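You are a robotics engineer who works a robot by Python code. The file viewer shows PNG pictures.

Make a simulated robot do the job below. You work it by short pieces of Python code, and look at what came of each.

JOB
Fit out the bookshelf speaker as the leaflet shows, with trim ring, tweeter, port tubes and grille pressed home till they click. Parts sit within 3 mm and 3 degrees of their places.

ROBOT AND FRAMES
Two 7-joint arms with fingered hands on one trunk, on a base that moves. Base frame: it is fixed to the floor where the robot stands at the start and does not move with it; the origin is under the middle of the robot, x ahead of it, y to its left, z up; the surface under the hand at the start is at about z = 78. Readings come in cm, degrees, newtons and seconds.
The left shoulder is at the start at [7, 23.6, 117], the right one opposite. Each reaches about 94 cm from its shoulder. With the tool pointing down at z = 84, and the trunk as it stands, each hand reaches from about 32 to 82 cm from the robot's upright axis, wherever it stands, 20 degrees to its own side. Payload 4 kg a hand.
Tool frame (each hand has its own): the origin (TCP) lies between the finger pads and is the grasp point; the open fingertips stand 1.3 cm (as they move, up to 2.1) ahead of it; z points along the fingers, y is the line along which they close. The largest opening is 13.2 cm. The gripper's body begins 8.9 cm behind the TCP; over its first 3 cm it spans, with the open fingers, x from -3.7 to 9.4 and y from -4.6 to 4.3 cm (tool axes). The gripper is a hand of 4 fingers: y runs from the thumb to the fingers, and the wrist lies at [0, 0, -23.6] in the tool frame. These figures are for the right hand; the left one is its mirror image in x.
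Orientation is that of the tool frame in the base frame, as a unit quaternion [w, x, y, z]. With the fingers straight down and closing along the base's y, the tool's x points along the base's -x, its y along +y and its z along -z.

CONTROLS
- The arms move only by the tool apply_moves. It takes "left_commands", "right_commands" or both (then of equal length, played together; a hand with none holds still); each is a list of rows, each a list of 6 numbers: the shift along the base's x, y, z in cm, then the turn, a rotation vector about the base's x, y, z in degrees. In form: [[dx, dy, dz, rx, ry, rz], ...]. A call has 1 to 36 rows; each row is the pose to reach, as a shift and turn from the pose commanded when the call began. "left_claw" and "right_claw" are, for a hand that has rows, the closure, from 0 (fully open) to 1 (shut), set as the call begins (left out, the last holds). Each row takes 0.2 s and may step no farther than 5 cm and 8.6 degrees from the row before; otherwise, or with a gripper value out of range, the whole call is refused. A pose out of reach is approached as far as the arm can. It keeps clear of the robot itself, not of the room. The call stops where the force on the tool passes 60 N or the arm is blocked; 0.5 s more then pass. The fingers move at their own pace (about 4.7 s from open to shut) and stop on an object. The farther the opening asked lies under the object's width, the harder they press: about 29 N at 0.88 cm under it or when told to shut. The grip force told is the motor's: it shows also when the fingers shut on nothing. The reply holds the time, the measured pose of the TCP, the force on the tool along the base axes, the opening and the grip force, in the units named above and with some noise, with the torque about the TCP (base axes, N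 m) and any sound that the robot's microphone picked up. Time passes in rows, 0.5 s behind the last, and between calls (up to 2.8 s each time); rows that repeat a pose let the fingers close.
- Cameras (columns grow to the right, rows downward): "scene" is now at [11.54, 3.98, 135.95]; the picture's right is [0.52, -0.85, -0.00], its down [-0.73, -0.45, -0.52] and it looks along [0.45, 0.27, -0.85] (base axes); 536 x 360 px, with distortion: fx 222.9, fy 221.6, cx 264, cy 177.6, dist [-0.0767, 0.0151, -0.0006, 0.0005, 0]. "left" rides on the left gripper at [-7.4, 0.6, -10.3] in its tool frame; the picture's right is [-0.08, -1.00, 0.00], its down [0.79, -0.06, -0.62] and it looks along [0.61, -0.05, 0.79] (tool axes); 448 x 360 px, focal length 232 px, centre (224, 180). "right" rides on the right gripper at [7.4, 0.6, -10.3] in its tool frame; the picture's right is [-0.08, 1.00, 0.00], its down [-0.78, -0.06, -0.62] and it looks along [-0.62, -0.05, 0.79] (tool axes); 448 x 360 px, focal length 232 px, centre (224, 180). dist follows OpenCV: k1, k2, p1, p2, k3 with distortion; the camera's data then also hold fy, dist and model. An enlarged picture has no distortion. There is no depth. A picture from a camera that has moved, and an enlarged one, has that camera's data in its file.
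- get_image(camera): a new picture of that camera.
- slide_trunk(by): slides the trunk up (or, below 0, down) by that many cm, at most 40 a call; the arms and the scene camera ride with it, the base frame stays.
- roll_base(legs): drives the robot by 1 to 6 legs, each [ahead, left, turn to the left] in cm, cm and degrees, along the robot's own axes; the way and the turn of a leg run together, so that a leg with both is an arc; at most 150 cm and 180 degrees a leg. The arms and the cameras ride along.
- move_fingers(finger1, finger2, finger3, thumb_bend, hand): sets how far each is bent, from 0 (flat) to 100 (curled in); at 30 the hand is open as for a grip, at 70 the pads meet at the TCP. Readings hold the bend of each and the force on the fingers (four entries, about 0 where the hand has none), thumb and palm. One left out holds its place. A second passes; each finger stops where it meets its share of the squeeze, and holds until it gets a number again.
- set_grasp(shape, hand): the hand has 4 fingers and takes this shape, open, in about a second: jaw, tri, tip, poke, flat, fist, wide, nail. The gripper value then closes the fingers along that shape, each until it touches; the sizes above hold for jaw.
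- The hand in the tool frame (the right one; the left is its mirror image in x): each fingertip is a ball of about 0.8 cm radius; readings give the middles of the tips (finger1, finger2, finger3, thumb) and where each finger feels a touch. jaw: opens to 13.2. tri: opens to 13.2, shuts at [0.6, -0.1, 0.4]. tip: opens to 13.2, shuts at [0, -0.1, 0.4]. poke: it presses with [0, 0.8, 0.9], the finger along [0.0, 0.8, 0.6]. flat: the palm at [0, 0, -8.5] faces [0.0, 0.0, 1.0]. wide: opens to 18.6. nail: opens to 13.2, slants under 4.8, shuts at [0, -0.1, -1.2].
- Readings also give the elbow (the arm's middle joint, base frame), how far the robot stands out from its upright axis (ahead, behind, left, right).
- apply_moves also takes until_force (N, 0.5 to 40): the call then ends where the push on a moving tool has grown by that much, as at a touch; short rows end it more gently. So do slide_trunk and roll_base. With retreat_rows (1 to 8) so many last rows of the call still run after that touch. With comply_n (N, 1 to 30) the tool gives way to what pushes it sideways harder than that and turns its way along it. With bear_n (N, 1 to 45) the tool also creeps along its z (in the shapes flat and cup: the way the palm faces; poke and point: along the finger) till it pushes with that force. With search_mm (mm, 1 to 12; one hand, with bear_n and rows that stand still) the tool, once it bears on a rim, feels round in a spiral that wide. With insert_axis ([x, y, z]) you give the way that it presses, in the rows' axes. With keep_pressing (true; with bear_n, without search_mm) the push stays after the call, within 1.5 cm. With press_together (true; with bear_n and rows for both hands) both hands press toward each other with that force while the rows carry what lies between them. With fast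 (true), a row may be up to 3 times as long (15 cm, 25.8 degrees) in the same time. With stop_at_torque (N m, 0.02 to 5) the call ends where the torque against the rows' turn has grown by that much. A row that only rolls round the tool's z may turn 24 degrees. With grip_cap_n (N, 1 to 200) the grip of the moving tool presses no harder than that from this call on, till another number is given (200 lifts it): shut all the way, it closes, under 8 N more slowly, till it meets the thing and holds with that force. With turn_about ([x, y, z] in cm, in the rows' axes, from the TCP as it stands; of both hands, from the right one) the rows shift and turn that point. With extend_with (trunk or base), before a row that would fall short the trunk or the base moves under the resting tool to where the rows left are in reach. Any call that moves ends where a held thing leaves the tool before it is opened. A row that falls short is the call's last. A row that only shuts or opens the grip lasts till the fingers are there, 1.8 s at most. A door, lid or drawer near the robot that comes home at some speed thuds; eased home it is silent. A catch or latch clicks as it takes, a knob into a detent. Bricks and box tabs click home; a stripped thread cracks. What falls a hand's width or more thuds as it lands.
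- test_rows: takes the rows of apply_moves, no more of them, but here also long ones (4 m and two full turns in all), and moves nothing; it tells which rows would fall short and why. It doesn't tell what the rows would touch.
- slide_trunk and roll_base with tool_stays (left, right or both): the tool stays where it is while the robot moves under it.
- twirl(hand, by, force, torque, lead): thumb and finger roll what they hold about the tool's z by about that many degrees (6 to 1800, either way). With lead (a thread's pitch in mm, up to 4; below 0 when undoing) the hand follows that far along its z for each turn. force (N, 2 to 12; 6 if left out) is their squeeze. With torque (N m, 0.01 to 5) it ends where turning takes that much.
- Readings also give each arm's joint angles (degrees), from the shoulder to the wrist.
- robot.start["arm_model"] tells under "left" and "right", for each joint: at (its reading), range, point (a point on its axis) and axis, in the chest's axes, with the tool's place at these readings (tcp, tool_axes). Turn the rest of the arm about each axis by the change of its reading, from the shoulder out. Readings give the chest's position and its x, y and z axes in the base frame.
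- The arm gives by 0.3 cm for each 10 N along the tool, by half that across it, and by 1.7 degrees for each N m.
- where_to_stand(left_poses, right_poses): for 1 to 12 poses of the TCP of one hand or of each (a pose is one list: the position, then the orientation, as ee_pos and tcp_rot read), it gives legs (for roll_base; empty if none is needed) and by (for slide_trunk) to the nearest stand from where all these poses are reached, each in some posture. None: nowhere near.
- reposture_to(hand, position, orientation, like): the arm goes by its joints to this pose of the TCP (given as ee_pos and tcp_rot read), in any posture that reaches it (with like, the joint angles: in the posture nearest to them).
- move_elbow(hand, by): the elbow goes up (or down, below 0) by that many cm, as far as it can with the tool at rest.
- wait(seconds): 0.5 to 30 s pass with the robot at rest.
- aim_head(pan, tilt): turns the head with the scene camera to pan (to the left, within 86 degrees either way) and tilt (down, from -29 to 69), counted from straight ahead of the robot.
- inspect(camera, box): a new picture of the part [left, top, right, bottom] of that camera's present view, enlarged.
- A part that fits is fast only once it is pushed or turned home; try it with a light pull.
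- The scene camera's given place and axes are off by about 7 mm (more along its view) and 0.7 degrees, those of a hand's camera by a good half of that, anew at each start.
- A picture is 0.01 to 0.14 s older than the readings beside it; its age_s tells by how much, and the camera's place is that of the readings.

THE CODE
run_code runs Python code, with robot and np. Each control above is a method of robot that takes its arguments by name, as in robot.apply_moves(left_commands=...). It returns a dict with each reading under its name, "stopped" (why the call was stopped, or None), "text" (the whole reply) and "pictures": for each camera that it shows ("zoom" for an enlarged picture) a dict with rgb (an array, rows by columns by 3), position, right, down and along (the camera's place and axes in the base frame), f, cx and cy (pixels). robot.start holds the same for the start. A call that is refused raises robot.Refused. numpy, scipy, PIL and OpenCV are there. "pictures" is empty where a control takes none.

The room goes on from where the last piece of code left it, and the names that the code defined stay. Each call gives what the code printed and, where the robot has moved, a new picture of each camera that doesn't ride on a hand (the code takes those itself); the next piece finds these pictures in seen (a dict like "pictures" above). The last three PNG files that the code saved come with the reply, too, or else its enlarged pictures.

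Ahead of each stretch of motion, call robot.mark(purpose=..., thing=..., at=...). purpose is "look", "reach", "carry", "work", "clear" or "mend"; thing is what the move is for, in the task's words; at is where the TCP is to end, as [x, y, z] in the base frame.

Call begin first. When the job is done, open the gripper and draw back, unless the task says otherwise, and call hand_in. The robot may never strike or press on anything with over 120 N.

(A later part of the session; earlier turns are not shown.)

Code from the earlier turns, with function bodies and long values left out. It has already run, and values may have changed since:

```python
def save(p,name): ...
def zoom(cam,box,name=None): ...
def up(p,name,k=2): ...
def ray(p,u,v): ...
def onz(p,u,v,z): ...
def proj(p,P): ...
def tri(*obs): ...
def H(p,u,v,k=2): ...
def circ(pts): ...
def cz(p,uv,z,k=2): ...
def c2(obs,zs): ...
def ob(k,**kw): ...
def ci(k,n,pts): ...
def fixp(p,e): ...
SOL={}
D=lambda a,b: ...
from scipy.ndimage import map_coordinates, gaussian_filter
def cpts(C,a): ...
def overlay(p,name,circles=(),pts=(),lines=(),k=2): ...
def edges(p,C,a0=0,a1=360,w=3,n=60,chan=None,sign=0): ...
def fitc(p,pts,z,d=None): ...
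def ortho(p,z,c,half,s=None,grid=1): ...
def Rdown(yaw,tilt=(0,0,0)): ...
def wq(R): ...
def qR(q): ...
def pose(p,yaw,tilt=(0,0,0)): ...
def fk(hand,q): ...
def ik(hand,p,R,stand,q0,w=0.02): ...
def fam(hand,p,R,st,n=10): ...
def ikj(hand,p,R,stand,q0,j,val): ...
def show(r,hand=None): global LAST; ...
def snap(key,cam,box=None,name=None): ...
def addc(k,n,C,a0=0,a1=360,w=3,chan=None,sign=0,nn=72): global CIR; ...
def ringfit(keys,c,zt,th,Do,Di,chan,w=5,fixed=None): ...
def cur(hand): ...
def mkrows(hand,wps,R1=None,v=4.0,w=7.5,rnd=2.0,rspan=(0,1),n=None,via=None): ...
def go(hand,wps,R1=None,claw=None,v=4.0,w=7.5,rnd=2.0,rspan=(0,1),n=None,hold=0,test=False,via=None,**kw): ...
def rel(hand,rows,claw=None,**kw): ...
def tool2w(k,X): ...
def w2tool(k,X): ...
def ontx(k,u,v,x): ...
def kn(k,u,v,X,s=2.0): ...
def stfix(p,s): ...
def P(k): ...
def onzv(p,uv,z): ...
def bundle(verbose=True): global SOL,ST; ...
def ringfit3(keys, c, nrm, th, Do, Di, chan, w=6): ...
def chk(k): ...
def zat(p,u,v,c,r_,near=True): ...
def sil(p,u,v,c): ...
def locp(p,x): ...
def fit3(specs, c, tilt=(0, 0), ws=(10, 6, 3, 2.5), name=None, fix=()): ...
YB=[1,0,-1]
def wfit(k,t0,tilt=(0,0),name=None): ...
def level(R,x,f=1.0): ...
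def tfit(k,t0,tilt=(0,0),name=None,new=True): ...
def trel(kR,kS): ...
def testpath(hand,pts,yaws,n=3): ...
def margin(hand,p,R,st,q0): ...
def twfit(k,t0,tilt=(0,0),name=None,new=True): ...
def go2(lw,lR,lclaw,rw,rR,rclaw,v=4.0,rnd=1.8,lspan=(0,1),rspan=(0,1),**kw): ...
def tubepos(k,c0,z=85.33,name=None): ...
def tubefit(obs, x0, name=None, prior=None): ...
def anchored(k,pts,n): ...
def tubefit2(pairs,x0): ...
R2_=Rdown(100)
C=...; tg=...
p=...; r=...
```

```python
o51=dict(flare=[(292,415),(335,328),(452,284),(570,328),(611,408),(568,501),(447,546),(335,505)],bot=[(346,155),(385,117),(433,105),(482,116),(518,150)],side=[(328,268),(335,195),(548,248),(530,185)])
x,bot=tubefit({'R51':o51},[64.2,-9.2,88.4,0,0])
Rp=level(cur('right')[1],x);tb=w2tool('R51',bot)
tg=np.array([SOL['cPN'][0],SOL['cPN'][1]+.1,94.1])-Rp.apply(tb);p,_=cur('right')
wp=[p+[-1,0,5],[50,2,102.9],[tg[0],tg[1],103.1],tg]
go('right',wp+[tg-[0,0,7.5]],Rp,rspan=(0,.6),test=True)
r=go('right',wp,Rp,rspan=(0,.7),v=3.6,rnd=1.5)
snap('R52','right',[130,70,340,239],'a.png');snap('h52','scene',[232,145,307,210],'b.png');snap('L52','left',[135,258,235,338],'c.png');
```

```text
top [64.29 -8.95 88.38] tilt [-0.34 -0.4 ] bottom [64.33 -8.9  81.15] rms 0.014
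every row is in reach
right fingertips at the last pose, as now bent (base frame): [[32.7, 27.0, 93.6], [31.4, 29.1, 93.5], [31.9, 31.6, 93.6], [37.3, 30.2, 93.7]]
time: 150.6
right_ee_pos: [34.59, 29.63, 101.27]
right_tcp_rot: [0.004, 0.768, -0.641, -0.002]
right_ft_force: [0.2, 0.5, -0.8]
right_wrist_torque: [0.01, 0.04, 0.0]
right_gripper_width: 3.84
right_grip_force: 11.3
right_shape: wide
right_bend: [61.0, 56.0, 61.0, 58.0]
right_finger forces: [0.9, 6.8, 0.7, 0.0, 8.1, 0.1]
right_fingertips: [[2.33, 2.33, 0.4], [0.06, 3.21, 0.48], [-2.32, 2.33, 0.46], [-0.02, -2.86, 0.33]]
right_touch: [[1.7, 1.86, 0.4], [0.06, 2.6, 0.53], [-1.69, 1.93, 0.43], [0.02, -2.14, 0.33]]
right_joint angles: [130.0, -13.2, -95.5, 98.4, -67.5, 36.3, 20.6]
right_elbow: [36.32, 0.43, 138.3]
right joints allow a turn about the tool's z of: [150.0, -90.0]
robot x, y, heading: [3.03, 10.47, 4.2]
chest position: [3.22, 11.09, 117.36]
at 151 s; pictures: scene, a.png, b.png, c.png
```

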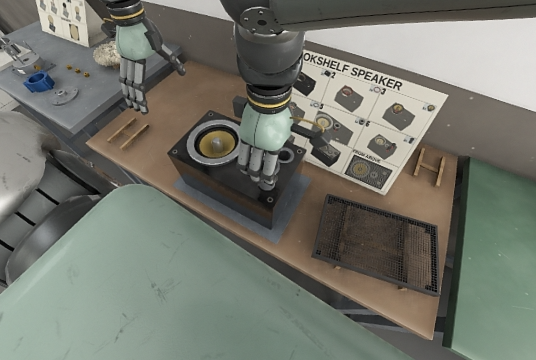

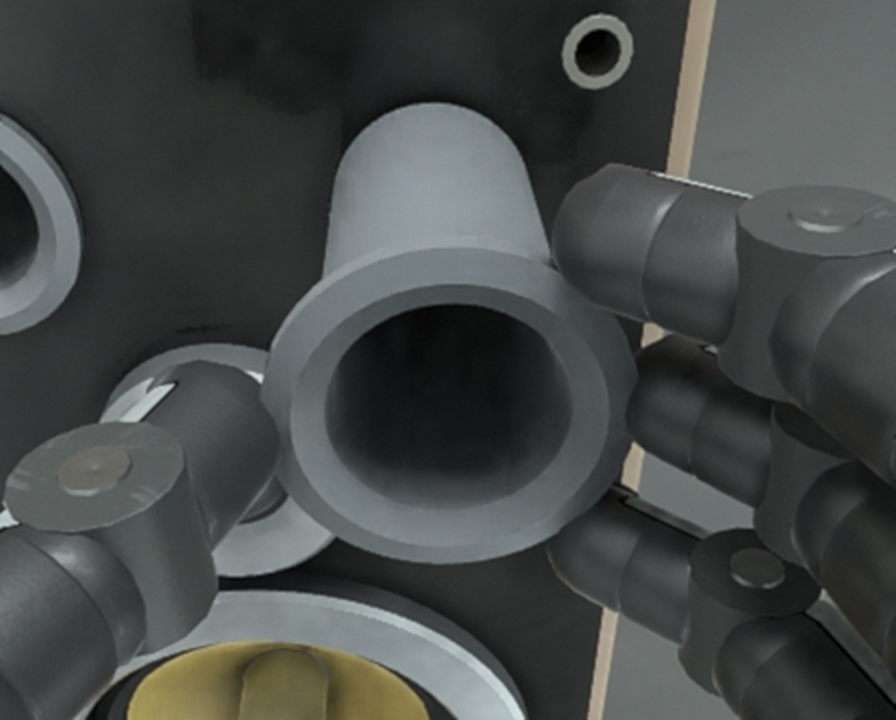

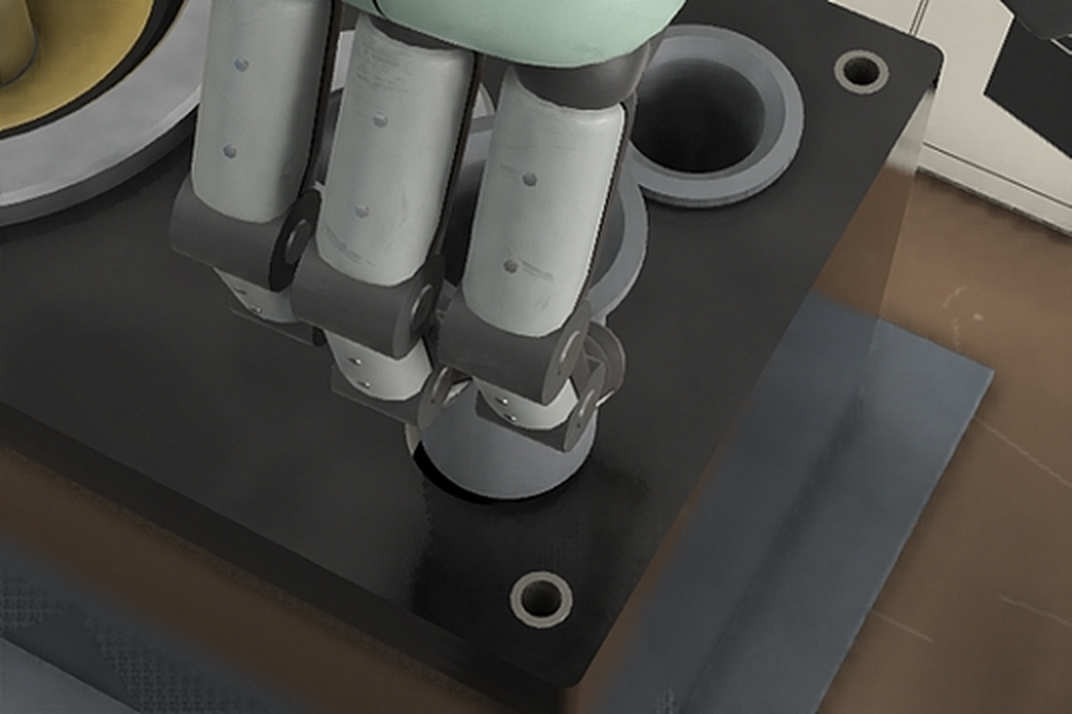

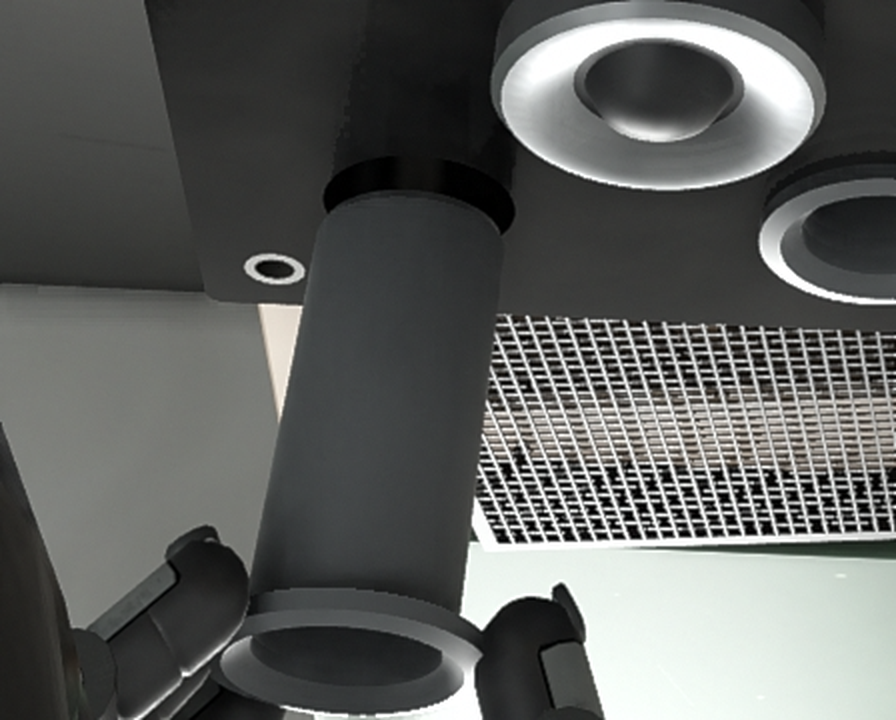

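```python
def anchpt(k,uvn):
    p=dict(P(k));d=np.mean([onz(*H(p,u,v),SOL[n][2])-SOL[n] for u,v,n in uvn],0);print(k,'offset',d);p['position']=p['position']-d;return p
a=anchpt('R52',[(598,51,'cNR')])
b=anchored('h52',[(405,428),(413,458),(440,488),(490,505),(535,497)],'cPN');b2=anchpt('h52',[(541,600,'cNR'),(862,72,'cFR')])
c=anchored('L52',[(323,197),(345,169),(400,155),(470,166),(508,193),(515,213),(505,232)],'cPN')
oa=dict(flare=[(290,415),(333,328),(450,284),(568,328),(609,408),(566,501),(445,546),(333,505)],bot=[(344,155),(384,114),(432,102),(482,114),(518,149)],side=[(324,268),(333,195),(547,248),(529,182)])
ob_=dict(bot=[(421,440),(445,477),(500,498),(550,489),(582,462)],side=[(595,425)],top=[(640,195),(647,235),(635,285)])
oc=dict(side=[(318,240),(254,570),(502,255),(463,590)],bot=[(335,212),(370,197),(415,195),(460,206),(492,226)])
for bb in(b,b2):
    x,bot=tubefit2([(a,oa),(bb,ob_),(c,oc)],[34.3,29.7,101,0,0]);print(SOL['cPN'][:2]-bot[:2],SOL['cPN'][:2]-x[:2])
```

```text
R52 offset [-0.05  0.04  0.  ]
h52 hole seen at [0.02 0.04]
h52 offset [ 0.05 -0.    0.  ]
L52 hole seen at [ 0.02 -0.3 ]
top [ 34.33  29.5  101.21] tilt [ 0.22 -0.19] bottom [34.3  29.53 93.98] rms 0.048
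[0.04 0.31] [0.02 0.33]
top [ 34.33  29.52 101.22] tilt [ 0.25 -0.27] bottom [34.3  29.55 93.99] rms 0.044
[0.05 0.28] [0.02 0.32]
at 151 s; pictures: none, as the robot has not moved
```

```python
r=rel('right',[[.03,.16,-.05]]+[[.05,.27,-z] for z in(.2,.4,.6,.85,1.1,1.4,1.8,2.3,2.9,3.5,4.1,4.7,5.3,5.8,6.15,6.35)],until_force=4)
snap('R53','right',[130,70,340,239],'a.png');snap('L53','left',[135,250,235,330],'c.png');
```

```text
time: 154.6
right_ee_pos: [34.63, 29.89, 95.11]
right_tcp_rot: [0.004, 0.767, -0.641, -0.002]
right_ft_force: [0.7, 0.2, -0.8]
right_wrist_torque: [-0.01, -0.01, -0.01]
right_gripper_width: 3.84
right_grip_force: 11.1
right_shape: wide
right_bend: [62.0, 56.0, 61.0, 58.0]
right_finger forces: [1.2, 6.8, 0.6, 0.1, 8.6, 0.1]
right_fingertips: [[2.33, 2.33, 0.4], [0.06, 3.21, 0.48], [-2.32, 2.33, 0.46], [-0.02, -2.86, 0.33]]
right_touch: [[1.83, 1.9, 0.4], [0.0, 2.65, 0.53], [-1.7, 1.9, 0.49], [0.03, -2.02, 0.34]]
right_joint angles: [124.4, -16.1, -100.6, 99.7, -63.3, 29.2, 23.2]
right_elbow: [38.03, 1.86, 135.32]
right joints allow a turn about the tool's z of: [150.0, -50.0]
robot x, y, heading: [3.03, 10.47, 4.2]
chest position: [3.32, 10.94, 117.36]
at 155 s; pictures: scene, a.png, c.png
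```

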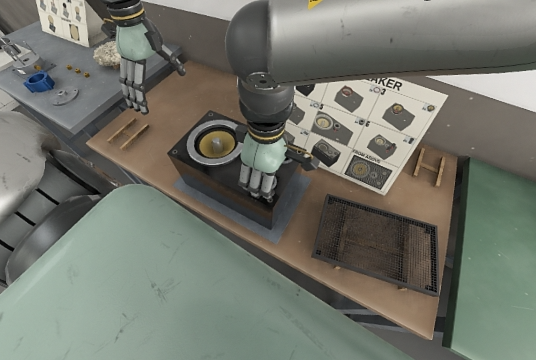

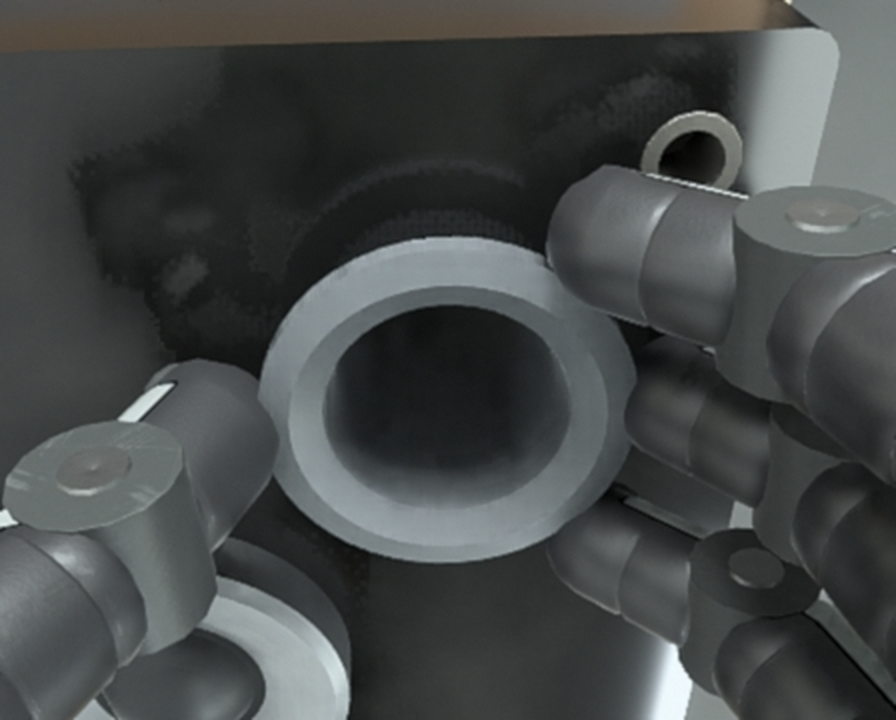

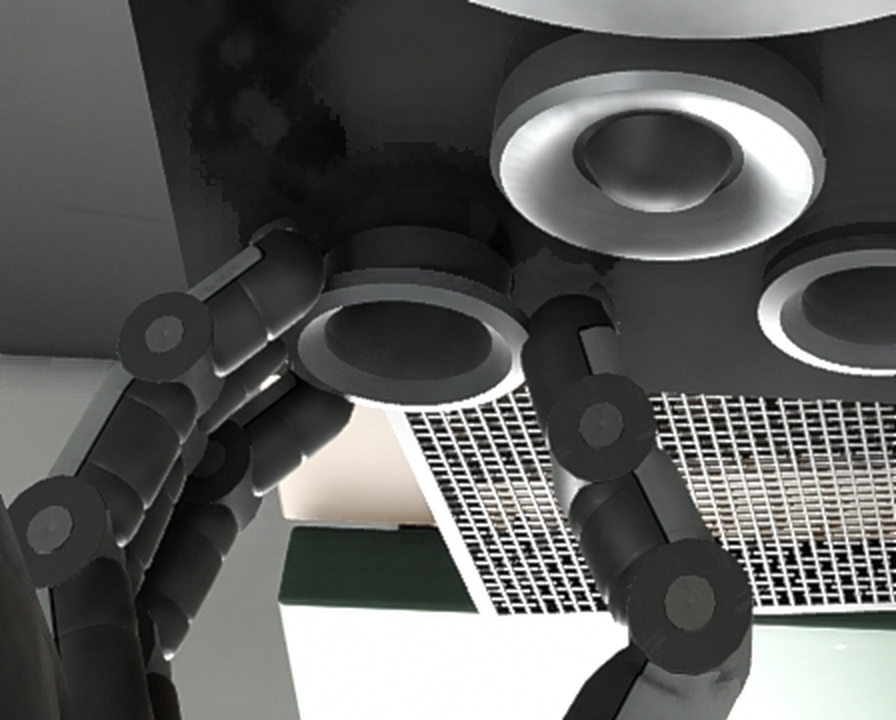

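```python
robot.mark(purpose='work',thing='port tube',at=[34.4,29.87,95.1])
r=rel('right',[[0,0,-.1],[0,0,-.1],[0,0,-.1],[0,0,-.1],[-.05,0,.2],[-.15,-.02,.6],[-.22,-.03,.8]],claw=1-5.2/18.6)
p=snap('R54','right',[130,70,340,239],'b.png')
if max(r['right_finger forces'])<.4:
    C=np.array([34.35,29.87,93.9,4.8])
    for w in(12,4): e=edges(p,C,10,190,w,40,None,-1);C,e2=fitc(p,e,93.9)
    print(C,len(e2))
    if abs(C[3]-4.8)<.15 and np.linalg.norm(C[:2]-[34.35,29.85])<.35:
        r=rel('right',[[0,0,-z] for z in(.04,.08,.12,.16,.2)],claw=1-2.55/18.6)
        r=rel('right',[[0,0,-z] for z in np.arange(.2,2.21,.2)],until_force=28)
snap('R55','right',[130,70,340,239],'a.png');snap('L55','left',[135,250,235,330],'c.png');
```

```text
time: 156.3
right_ee_pos: [34.54, 29.96, 95.75]
right_tcp_rot: [0.004, 0.768, -0.641, -0.002]
right_ft_force: [0.3, -0.1, 0.2]
right_wrist_torque: [0.02, -0.04, 0.03]
right_gripper_width: 5.14
right_grip_force: 0.2
right_shape: wide
right_bend: [54.0, 54.0, 55.0, 54.0]
right_finger forces: [0.1, 0.0, 0.0, 0.0, 0.0, 0.0]
right_fingertips: [[2.3, 3.32, 0.43], [-0.02, 3.51, 0.6], [-2.27, 3.29, 0.47], [-0.04, -3.52, 0.36]]
right_joint angles: [125.0, -15.8, -99.8, 99.8, -63.7, 29.9, 23.2]
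right_elbow: [37.61, 1.69, 135.5]
right joints allow a turn about the tool's z of: [150.0, -50.0]
robot x, y, heading: [3.03, 10.47, 4.2]
chest position: [3.31, 10.94, 117.36]
[34.34 29.97 93.9   4.82] 40
time: 158.5
right_ee_pos: [34.46, 29.97, 95.79]
right_tcp_rot: [0.004, 0.768, -0.641, -0.002]
right_ft_force: [0.7, -0.2, -0.2]
right_wrist_torque: [0.01, -0.03, -0.03]
right_gripper_width: 2.51
right_grip_force: 0.0
right_shape: wide
right_bend: [62.0, 62.0, 62.0, 62.0]
right_finger forces: [0.0, 0.0, 0.0, 0.0, 0.0, 0.0]
right_fingertips: [[2.23, 2.12, 0.61], [-0.03, 2.14, 0.47], [-2.31, 2.12, 0.63], [-0.09, -2.2, 0.31]]
right_joint angles: [125.0, -15.8, -99.8, 99.9, -63.7, 29.9, 23.2]
right_elbow: [37.61, 1.69, 135.5]
right joints allow a turn about the tool's z of: [150.0, -50.0]
robot x, y, heading: [3.03, 10.47, 4.2]
chest position: [3.31, 10.93, 117.36]
time: 161.1
right_ee_pos: [34.41, 30.12, 95.27]
right_tcp_rot: [0.007, 0.768, -0.641, -0.006]
right_ft_force: [-0.8, -1.2, 9.7]
right_wrist_torque: [-0.04, 0.19, 0.03]
right_gripper_width: 2.35
right_grip_force: 0.2
right_shape: wide
right_bend: [62.0, 62.0, 62.0, 63.0]
right_finger forces: [0.0, 8.8, 0.0, 0.0, 0.1, 0.1]
right_fingertips: [[2.23, 2.12, 0.61], [0.06, 2.02, 0.61], [-2.31, 2.12, 0.63], [0.02, -2.27, 0.37]]
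right_touch: [-, [-0.04, 2.02, 1.54], -, -]
right_joint angles: [124.0, -16.0, -100.3, 99.3, -63.6, 29.7, 22.7]
right_elbow: [37.8, 2.02, 134.92]
right joints allow a turn about the tool's z of: [150.0, -50.0]
robot x, y, heading: [3.04, 10.47, 4.2]
chest position: [3.17, 10.88, 117.22]
heard: snap
stopped in row 10 (right hand): the force on the tool changed by as much as was asked; the commanded pose now lies on the row's line, as far along as the tool got
at 161 s; pictures: scene, b.png, a.png, c.png
```

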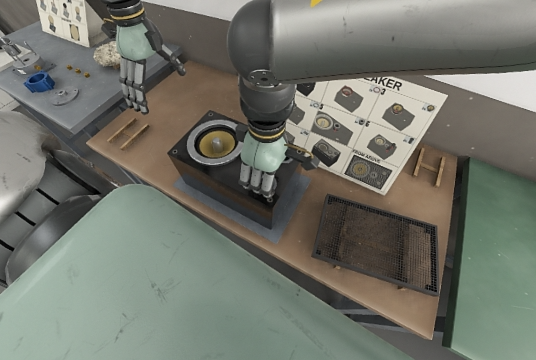

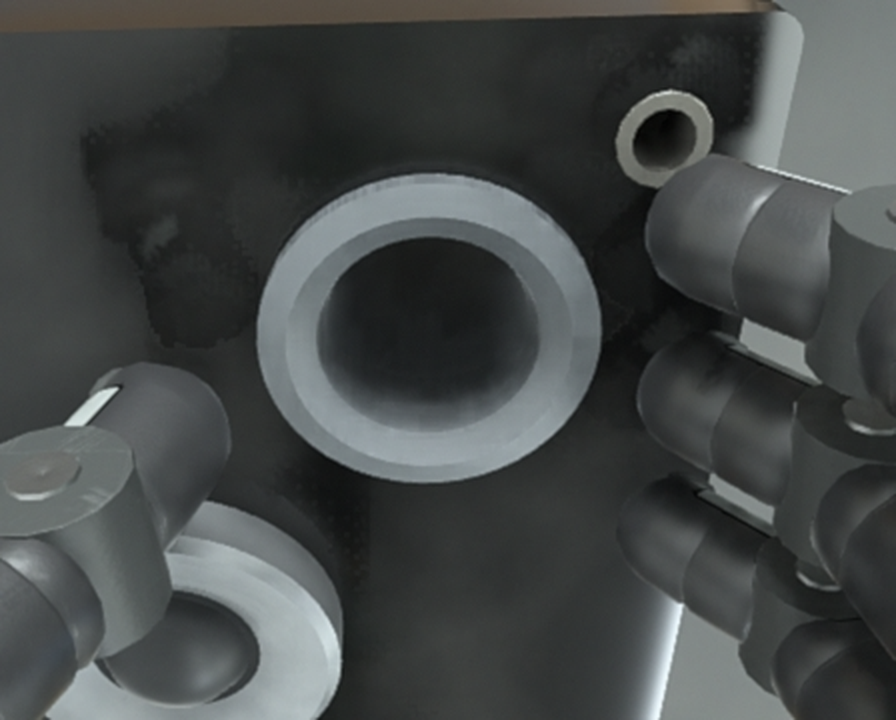

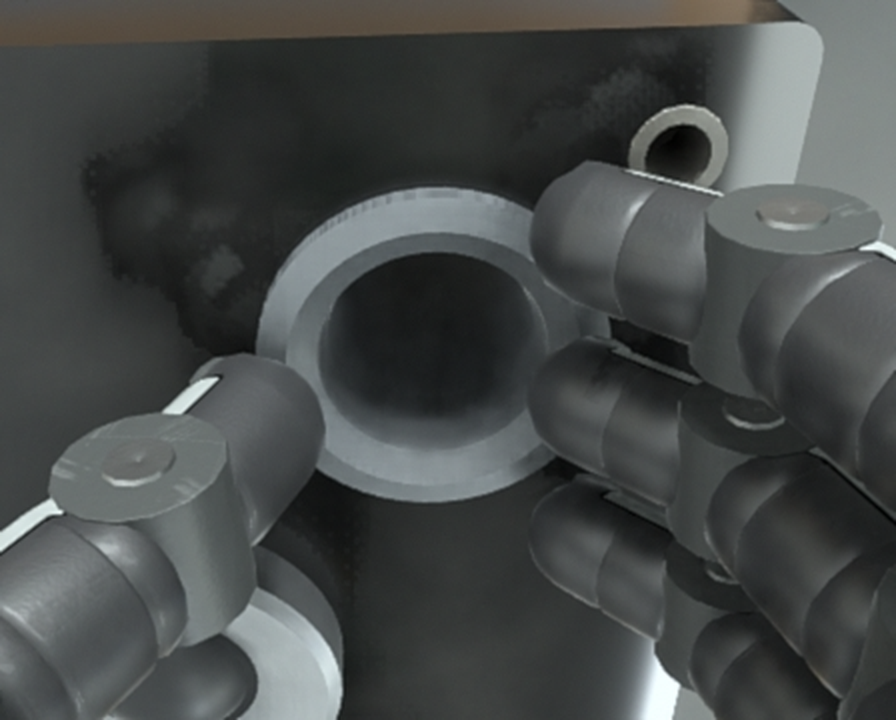

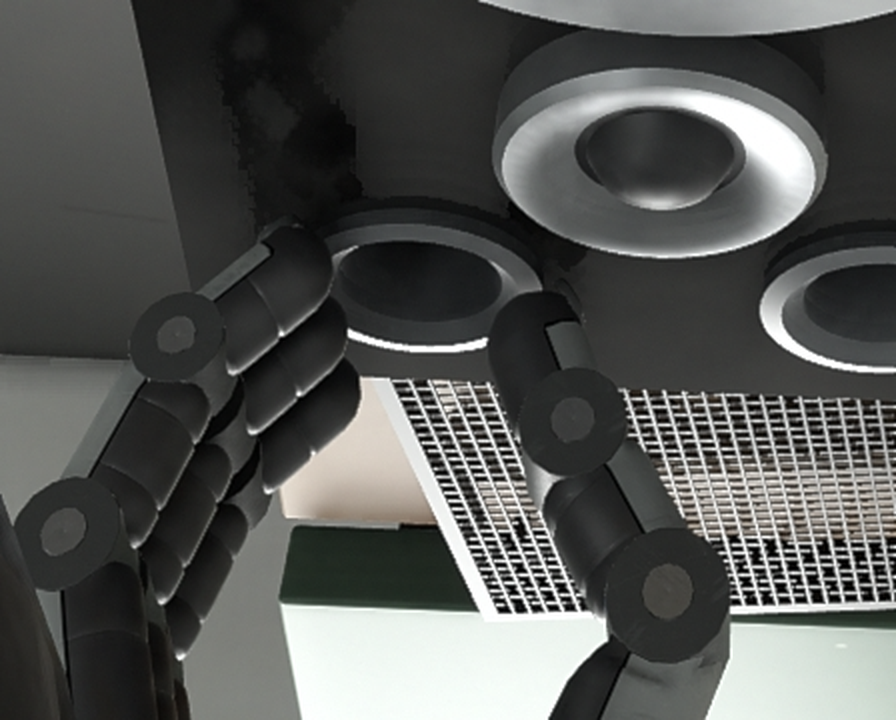

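```python
print('17.1 thumb dip',ontx('R22',42,418,1.0),'pip',ontx('R22',75,510,1.1),'tip (-9.54,-.97)')
print('16.2 thumb dip',ontx('R23',72,403,1.0),'pip',ontx('R23',95,495,1.1),'tip (-9.1,-.63)')
print('14.4 thumb dip',ontx('R24',120,386,1.0),'pip',ontx('R24',125,482,1.1),'tip (-8.15,.04)','f1 dip',ontx('R24',857,243,3.25),'tip (7.83,.31)')
print('flat f3 dip',ontx('L15',72,437,1.35),'tip (10.31,-1.3)','bend22',ontx('L14',162,406,1.35),'tip (8.27,.16)')
G=np.mean([SOL[n] for n in['gFL','gFR','gNL','gNR']],0);v=SOL['gFL']+SOL['gNL']-SOL['gFR']-SOL['gNR'];gy=np.degrees(np.arctan2(v[1],v[0]))
CC=np.mean([SOL[n] for n in['cFL','cFR','cNL','cNR']],0);v=SOL['cFL']+SOL['cNL']-SOL['cFR']-SOL['cNR'];cy=np.degrees(np.arctan2(v[1],v[0]))
print(G,gy,CC,cy,'grille',D('gFL','gFR'),D('gNL','gNR'),D('gFL','gNL'),D('gFR','gNR'))
testpath('right',[[34.4,30,99],[43.1,1.5,98],[43.1,1.5,81],[43.1,1.5,99],[38,26,99]],[100,gy,gy,gy,cy])
snap('gr55','scene',[295,180,465,305]);overlay(P('gr55'),'a.png',pts=[SOL[n] for n in['gFL','gFR','gNL','gNR']])
```

```text
17.1 thumb dip [ 1.   -9.03 -3.33] pip [ 1.1  -6.67 -5.72] tip (-9.54,-.97)
16.2 thumb dip [ 1.   -8.48 -2.52] pip [ 1.1  -6.32 -5.07] tip (-9.1,-.63)
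14.4 thumb dip [ 1.   -7.66 -2.07] pip [ 1.1  -5.91 -4.85] tip (-8.15,.04) f1 dip [ 3.25  7.33 -1.91] tip (7.83,.31)
flat f3 dip [ 1.35  8.95 -3.05] tip (10.31,-1.3) bend22 [ 1.35  7.42 -2.05] tip (8.27,.16)
[43.12  1.52 82.46] 107.46330199199437 [37.41 41.15 93.38] 97.30051151529041 grille 29.49078719092152 29.498263832323133 17.423497339049725 17.477237088675928
right every row is in reach
at 161 s; pictures: scene, a.png
```

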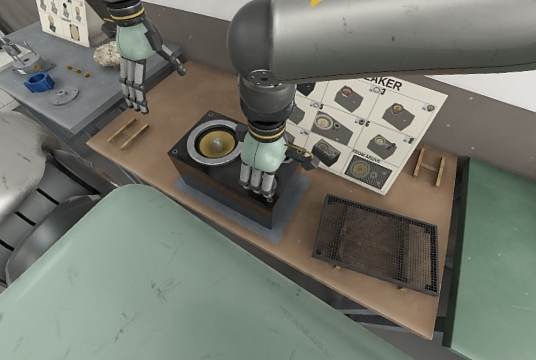

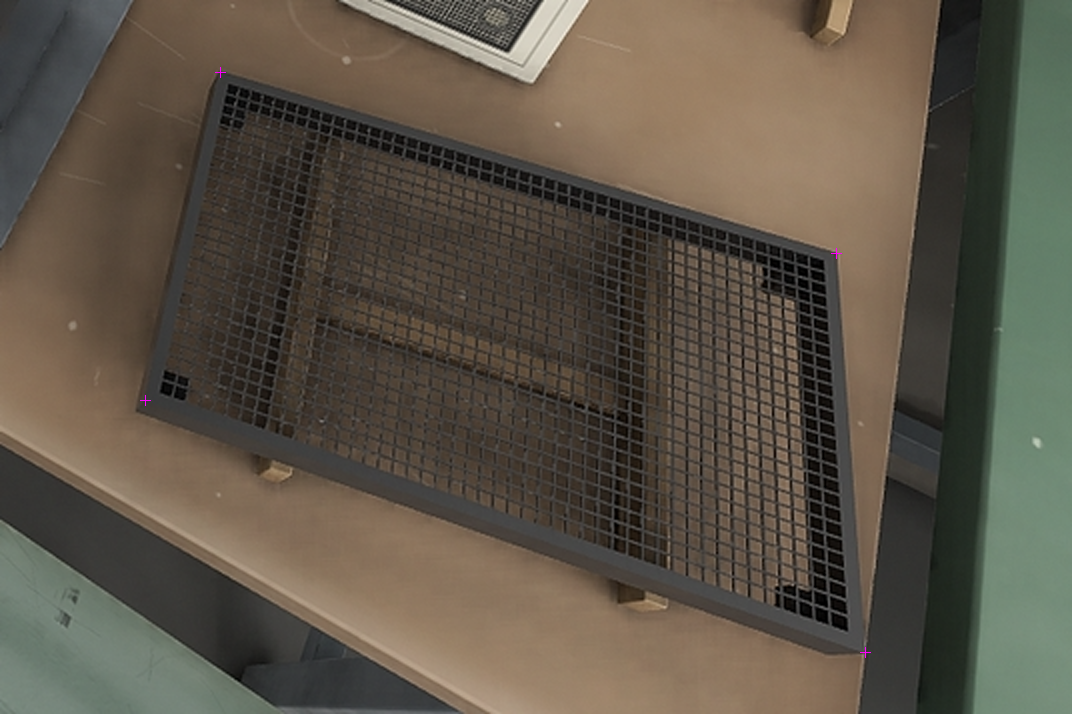

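```python
RG=Rdown(gy);tg=np.array([G[0],G[1],85.0])+RG.apply([0,.4,0])
robot.mark(purpose='reach',thing='grille',at=[float(tg[0]),float(tg[1]),81.2])
p,_=cur('right')
r=go('right',[p+[0,0,4],[41,8,99],tg+[0,0,7],tg],RG,claw=0,v=2.6,rnd=1.5,rspan=(.1,.9))
snap('R56','right',None,'a.png');snap('gr56','scene',[300,160,500,320],'b.png');snap('cab56','scene',[160,105,320,220],'c.png');
```

```text
time: 165.9
right_ee_pos: [42.73, 1.26, 84.69]
right_tcp_rot: [-0.003, 0.805, -0.593, 0.006]
right_ft_force: [-0.1, -0.2, -0.5]
right_wrist_torque: [-0.01, -0.01, 0.04]
right_gripper_width: 18.5
right_grip_force: 0.1
right_shape: wide
right_bend: [4.0, 1.0, 2.0, 0.0]
right_finger forces: [0.0, 0.1, 0.0, 0.0, 0.0, 0.0]
right_fingertips: [[2.31, 10.0, -1.04], [-0.08, 10.25, -1.33], [-2.31, 10.14, -1.3], [0.01, -10.15, -1.55]]
right_joint angles: [114.4, 27.5, -121.1, 130.0, -62.1, 3.9, -5.8]
right_elbow: [42.25, -24.1, 128.95]
right joints allow a turn about the tool's z of: [180.0, -170.0]
robot x, y, heading: [3.03, 10.47, 4.2]
chest position: [3.32, 10.8, 117.28]
at 166 s; pictures: scene, a.png, b.png, c.png
```

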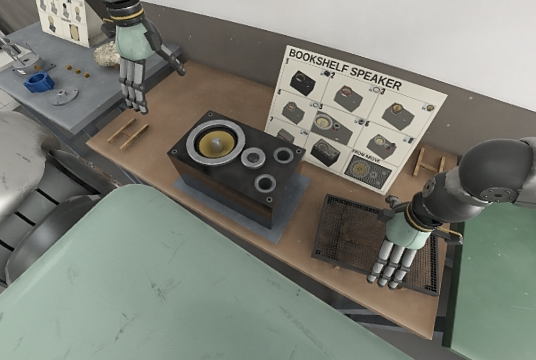

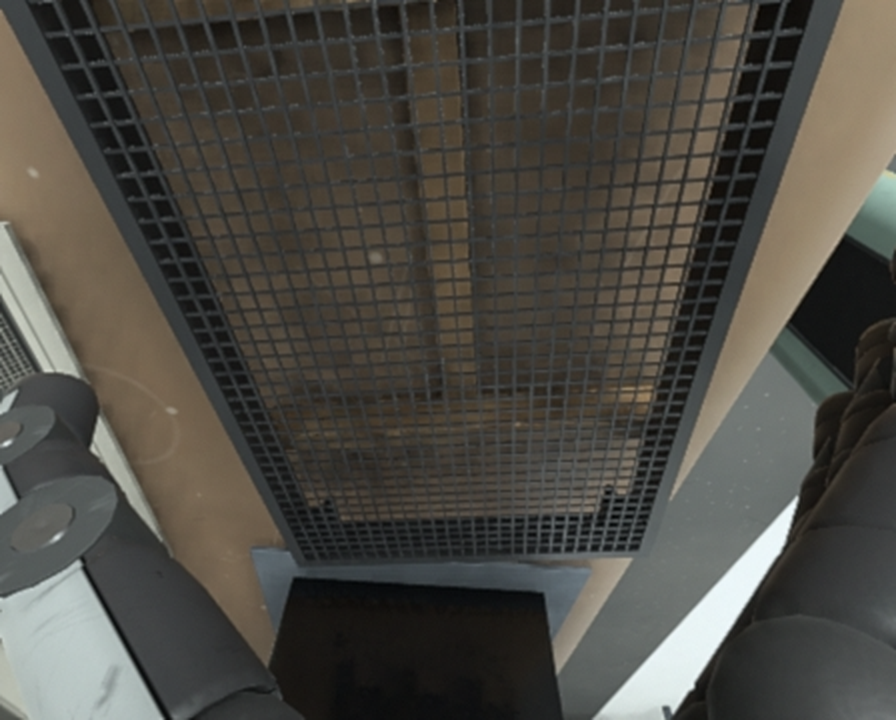

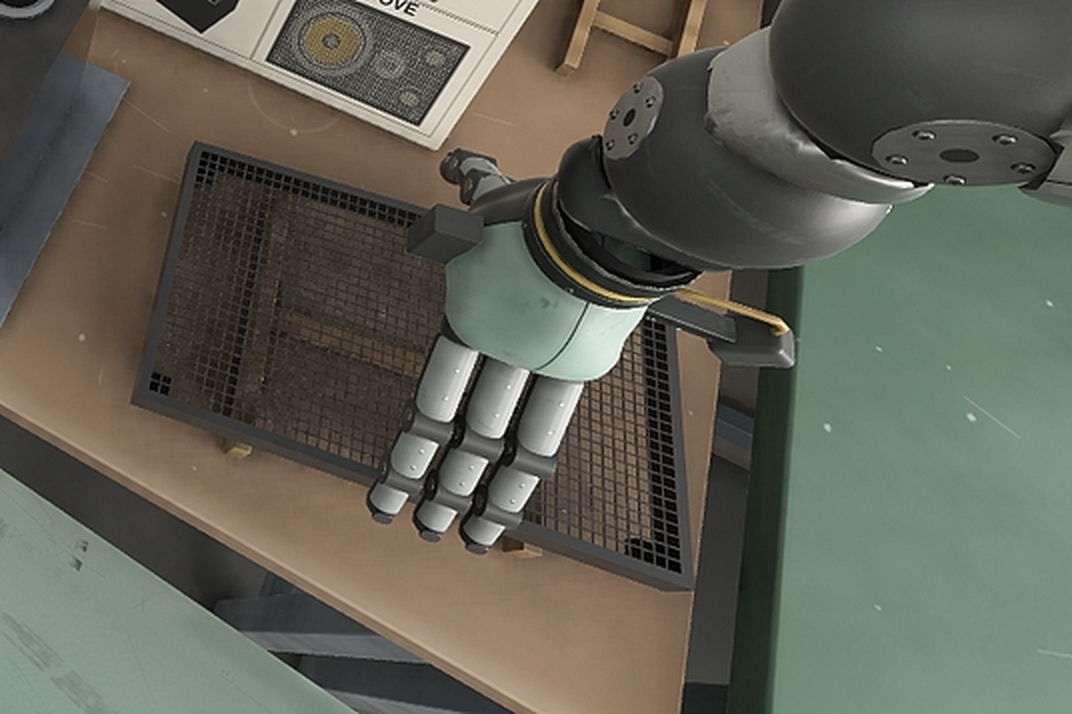

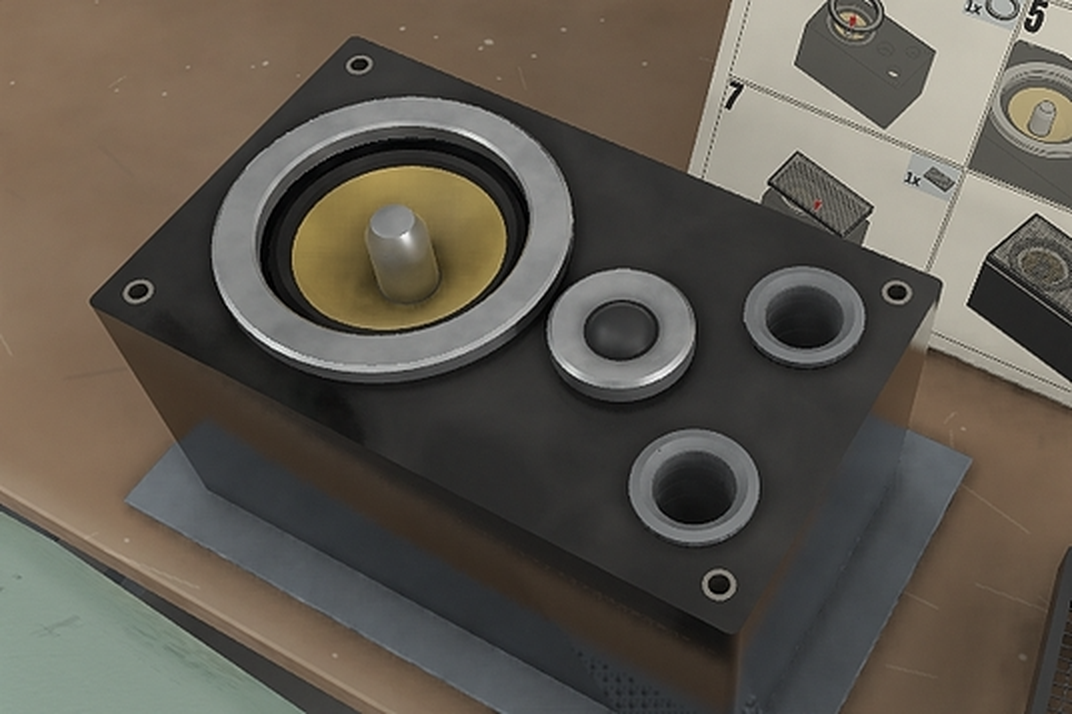

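```python
def lineedge(p,A,B,w=6,n=25,chan=None,sign=0,inside=None):
    im=np.asarray(p['rgb']).astype(float); g=gaussian_filter(im.mean(2) if chan is None else im@np.array(chan,float),.7)
    A=np.array(A,float);B=np.array(B,float);out=[];s=np.arange(-w,w+.01,.1)
    for t_ in np.linspace(0,1,n):
        X=A+(B-A)*t_
        if (X-p['position'])@p['along']<2: continue
        q=proj(p,X);d=proj(p,X+(B-A)*.001)-q;nn=np.array([d[1],-d[0]]);nn/=np.linalg.norm(nn)
        if inside is not None: nn*=np.sign((q-proj(p,X+(np.array(inside)-X)*.02))@nn)
        if not(w+1<q[0]<g.shape[1]-w-2 and w+1<q[1]<g.shape[0]-w-2): continue
        L=q+s[:,None]*nn;v=np.gradient(map_coordinates(g,[L[:,1],L[:,0]],order=3))*10;v=np.abs(v) if sign==0 else v*sign;j=v.argmax()
        if 0<j<len(s)-1 and v[j]>1.5: out.append(L[j])
    return np.array(out)
p=P('R56')
for a,b in[('gFR','gFL'),('gNR','gNL')]:
    e=lineedge(p,SOL[a],SOL[b],8,25,YB,1,G);X=np.array([w2tool('R56',q_) for q_ in onzv(p,e,82.46)]);print(X[::4])
print('corners',w2tool('R56',onz(*H(p,298,564),82.46)),w2tool('R56',onz(*H(p,643,557),82.46)),w2tool('R56',G))
print('thumb dip',ontx('R56',8,433,1.0),'pip',ontx('R56',42,527,1.1))
```

```text
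[[  7.18  -9.3    2.39]
 [  2.25  -9.28   2.35]
 [ -2.68  -9.25   2.32]
 [ -7.6   -9.22   2.29]
 [-12.54  -9.22   2.26]]
[[ 5.99  8.37  2.17]
 [ 1.08  8.37  2.14]
 [-3.85  8.4   2.11]
 [-8.77  8.41  2.08]]
corners [-14.82  -9.12   2.25] [-15.05   8.2    2.04] [-0.14 -0.42  2.24]
thumb dip [ 1.   -9.3  -3.44] pip [ 1.1  -6.85 -5.75]
at 166 s; pictures: none, as the robot has not moved
```

```python
tg=np.array([G[0],G[1],81.1])+RG.apply([0,.08,0])
r=go('right',[tg+[0,0,2],tg],RG,v=1.2,rnd=.6,until_force=4)
print(w2tool('R56',tg),cur('right')[1].inv().apply(G-cur('right')[0]))
d=tg-cur('right')[0]
if np.abs(d).max()<.35:
    r=rel('right',[d*.5,d,d,d],claw=1-16.3/18.6,grip_cap_n=22)
snap('R57','right',None,'a.png');snap('gr57','scene',[350,235,440,300],'b.png');
```

```text
time: 167.9
right_ee_pos: [43.05, 1.35, 81.07]
right_tcp_rot: [0.003, 0.807, -0.591, 0.0]
right_ft_force: [-0.3, 0.5, 0.0]
right_wrist_torque: [0.01, -0.04, -0.02]
right_gripper_width: 18.5
right_grip_force: 0.0
right_shape: wide
right_bend: [4.0, 1.0, 2.0, 0.0]
right_finger forces: [0.1, 0.0, 0.1, 0.0, 0.0, 0.0]
right_fingertips: [[2.31, 10.0, -1.04], [-0.08, 10.25, -1.33], [-2.31, 10.14, -1.3], [0.01, -10.15, -1.55]]
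right_joint angles: [109.5, 26.1, -123.2, 126.3, -60.6, 0.6, -8.7]
right_elbow: [43.42, -23.3, 126.69]
right joints allow a turn about the tool's z of: [180.0, -170.0]
robot x, y, heading: [3.03, 10.47, 4.2]
chest position: [3.33, 10.8, 117.28]
[-0.15 -0.32  3.59] [-0.13 -0.11 -1.39]
time: 169.4
right_ee_pos: [43.11, 1.65, 81.27]
right_tcp_rot: [0.001, 0.808, -0.59, 0.001]
right_ft_force: [-0.4, -0.7, 5.4]
right_mean force: [-0.92, -1.19, 5.28]
right_wrist_torque: [0.05, 0.0, 0.0]
right_gripper_width: 17.42
right_grip_force: 21.9
right_shape: wide
right_bend: [10.0, 10.0, 11.0, 0.0]
right_finger forces: [5.8, 6.4, 6.6, 0.0, 18.4, 0.0]
right_fingertips: [[2.29, 9.55, -0.79], [0.05, 9.46, -0.79], [-2.32, 9.44, -0.76], [-0.01, -9.63, -1.1]]
right_touch: [[2.32, 8.82, -1.12], [-0.03, 8.75, -1.1], [-2.32, 8.68, -1.03], [0.04, -8.84, -1.07]]
right_joint angles: [109.6, 25.8, -122.9, 126.2, -60.7, 0.8, -8.5]
right_elbow: [43.51, -22.83, 126.75]
right joints allow a turn about the tool's z of: [180.0, -170.0]
robot x, y, heading: [3.03, 10.46, 4.2]
chest position: [3.28, 10.79, 117.28]
at 169 s; pictures: scene, a.png, b.png
```

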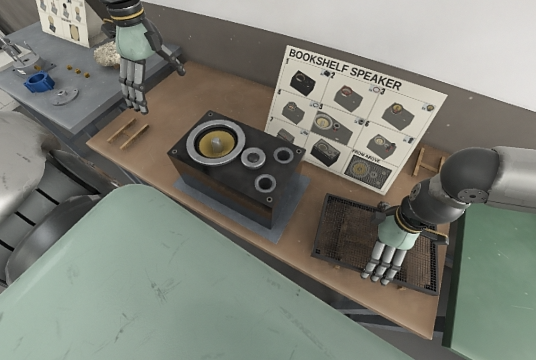

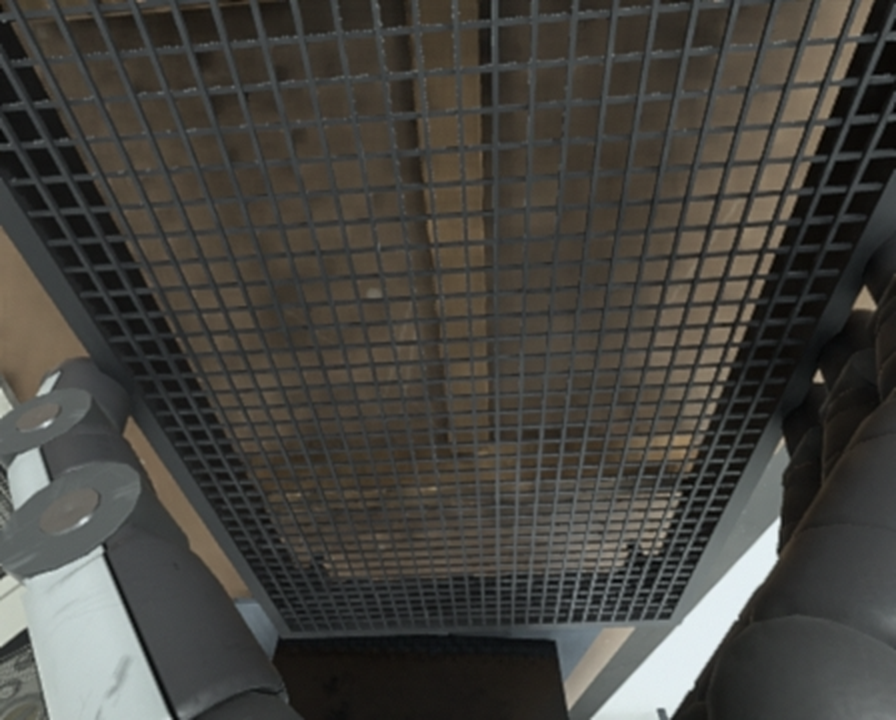

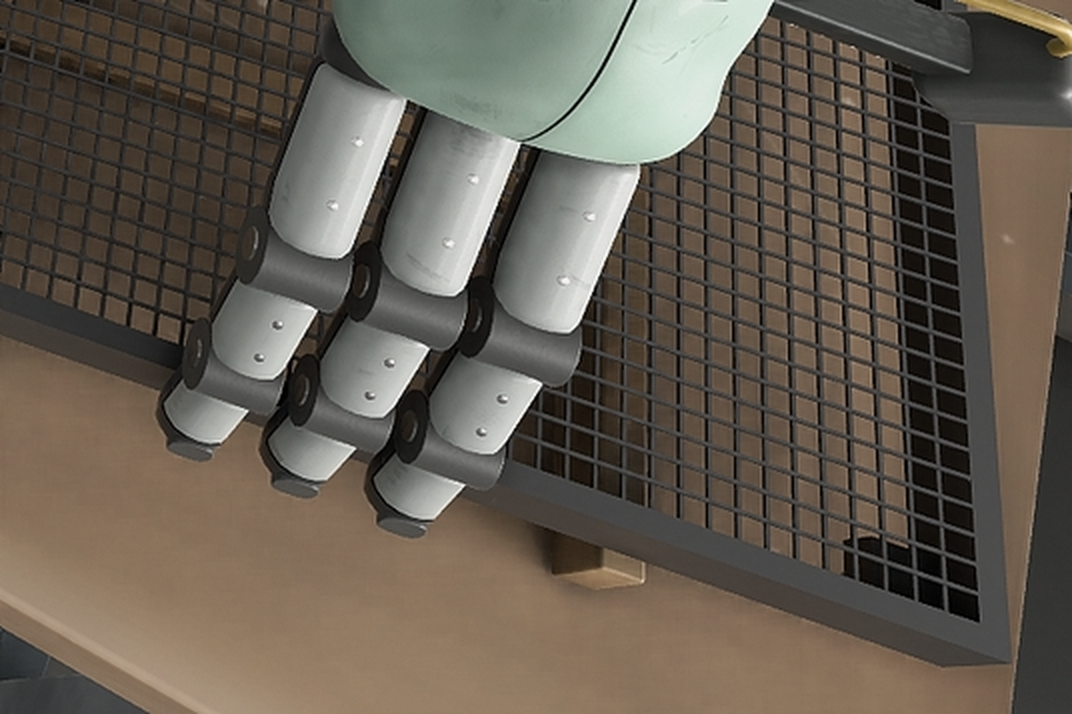

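```python
robot.mark(purpose='carry',thing='grille',at=[37.4,41.15,94.6])
r=rel('right',[[0,0,.3],[0,0,.7],[0,0,1.2],[0,0,1.5]])
snap('R58','right',None,'a.png');snap('gr58','scene',[295,175,465,305],'b.png');snap('L58','left',[150,270,270,350],'c.png');
```

```text
time: 170.6
right_ee_pos: [43.04, 1.53, 82.7]
right_tcp_rot: [0.003, 0.807, -0.59, 0.0]
right_ft_force: [0.1, 0.4, -1.7]
right_wrist_torque: [0.01, -0.02, 0.01]
right_gripper_width: 17.43
right_grip_force: 21.9
right_shape: wide
right_bend: [10.0, 11.0, 11.0, 0.0]
right_finger forces: [5.5, 6.3, 6.3, 0.1, 18.6, 0.1]
right_fingertips: [[2.29, 9.55, -0.79], [-0.06, 9.37, -0.8], [-2.32, 9.44, -0.76], [-0.01, -9.63, -1.1]]
right_touch: [[2.32, 8.71, -1.04], [-0.02, 8.68, -1.01], [-2.24, 8.68, -1.09], [0.08, -8.8, -1.11]]
right_joint angles: [111.3, 26.3, -122.1, 127.2, -61.2, 2.5, -7.8]
right_elbow: [43.1, -23.19, 127.68]
right joints allow a turn about the tool's z of: [180.0, -170.0]
robot x, y, heading: [3.03, 10.47, 4.2]
chest position: [3.38, 10.81, 117.39]
at 171 s; pictures: scene, a.png, b.png, c.png
```

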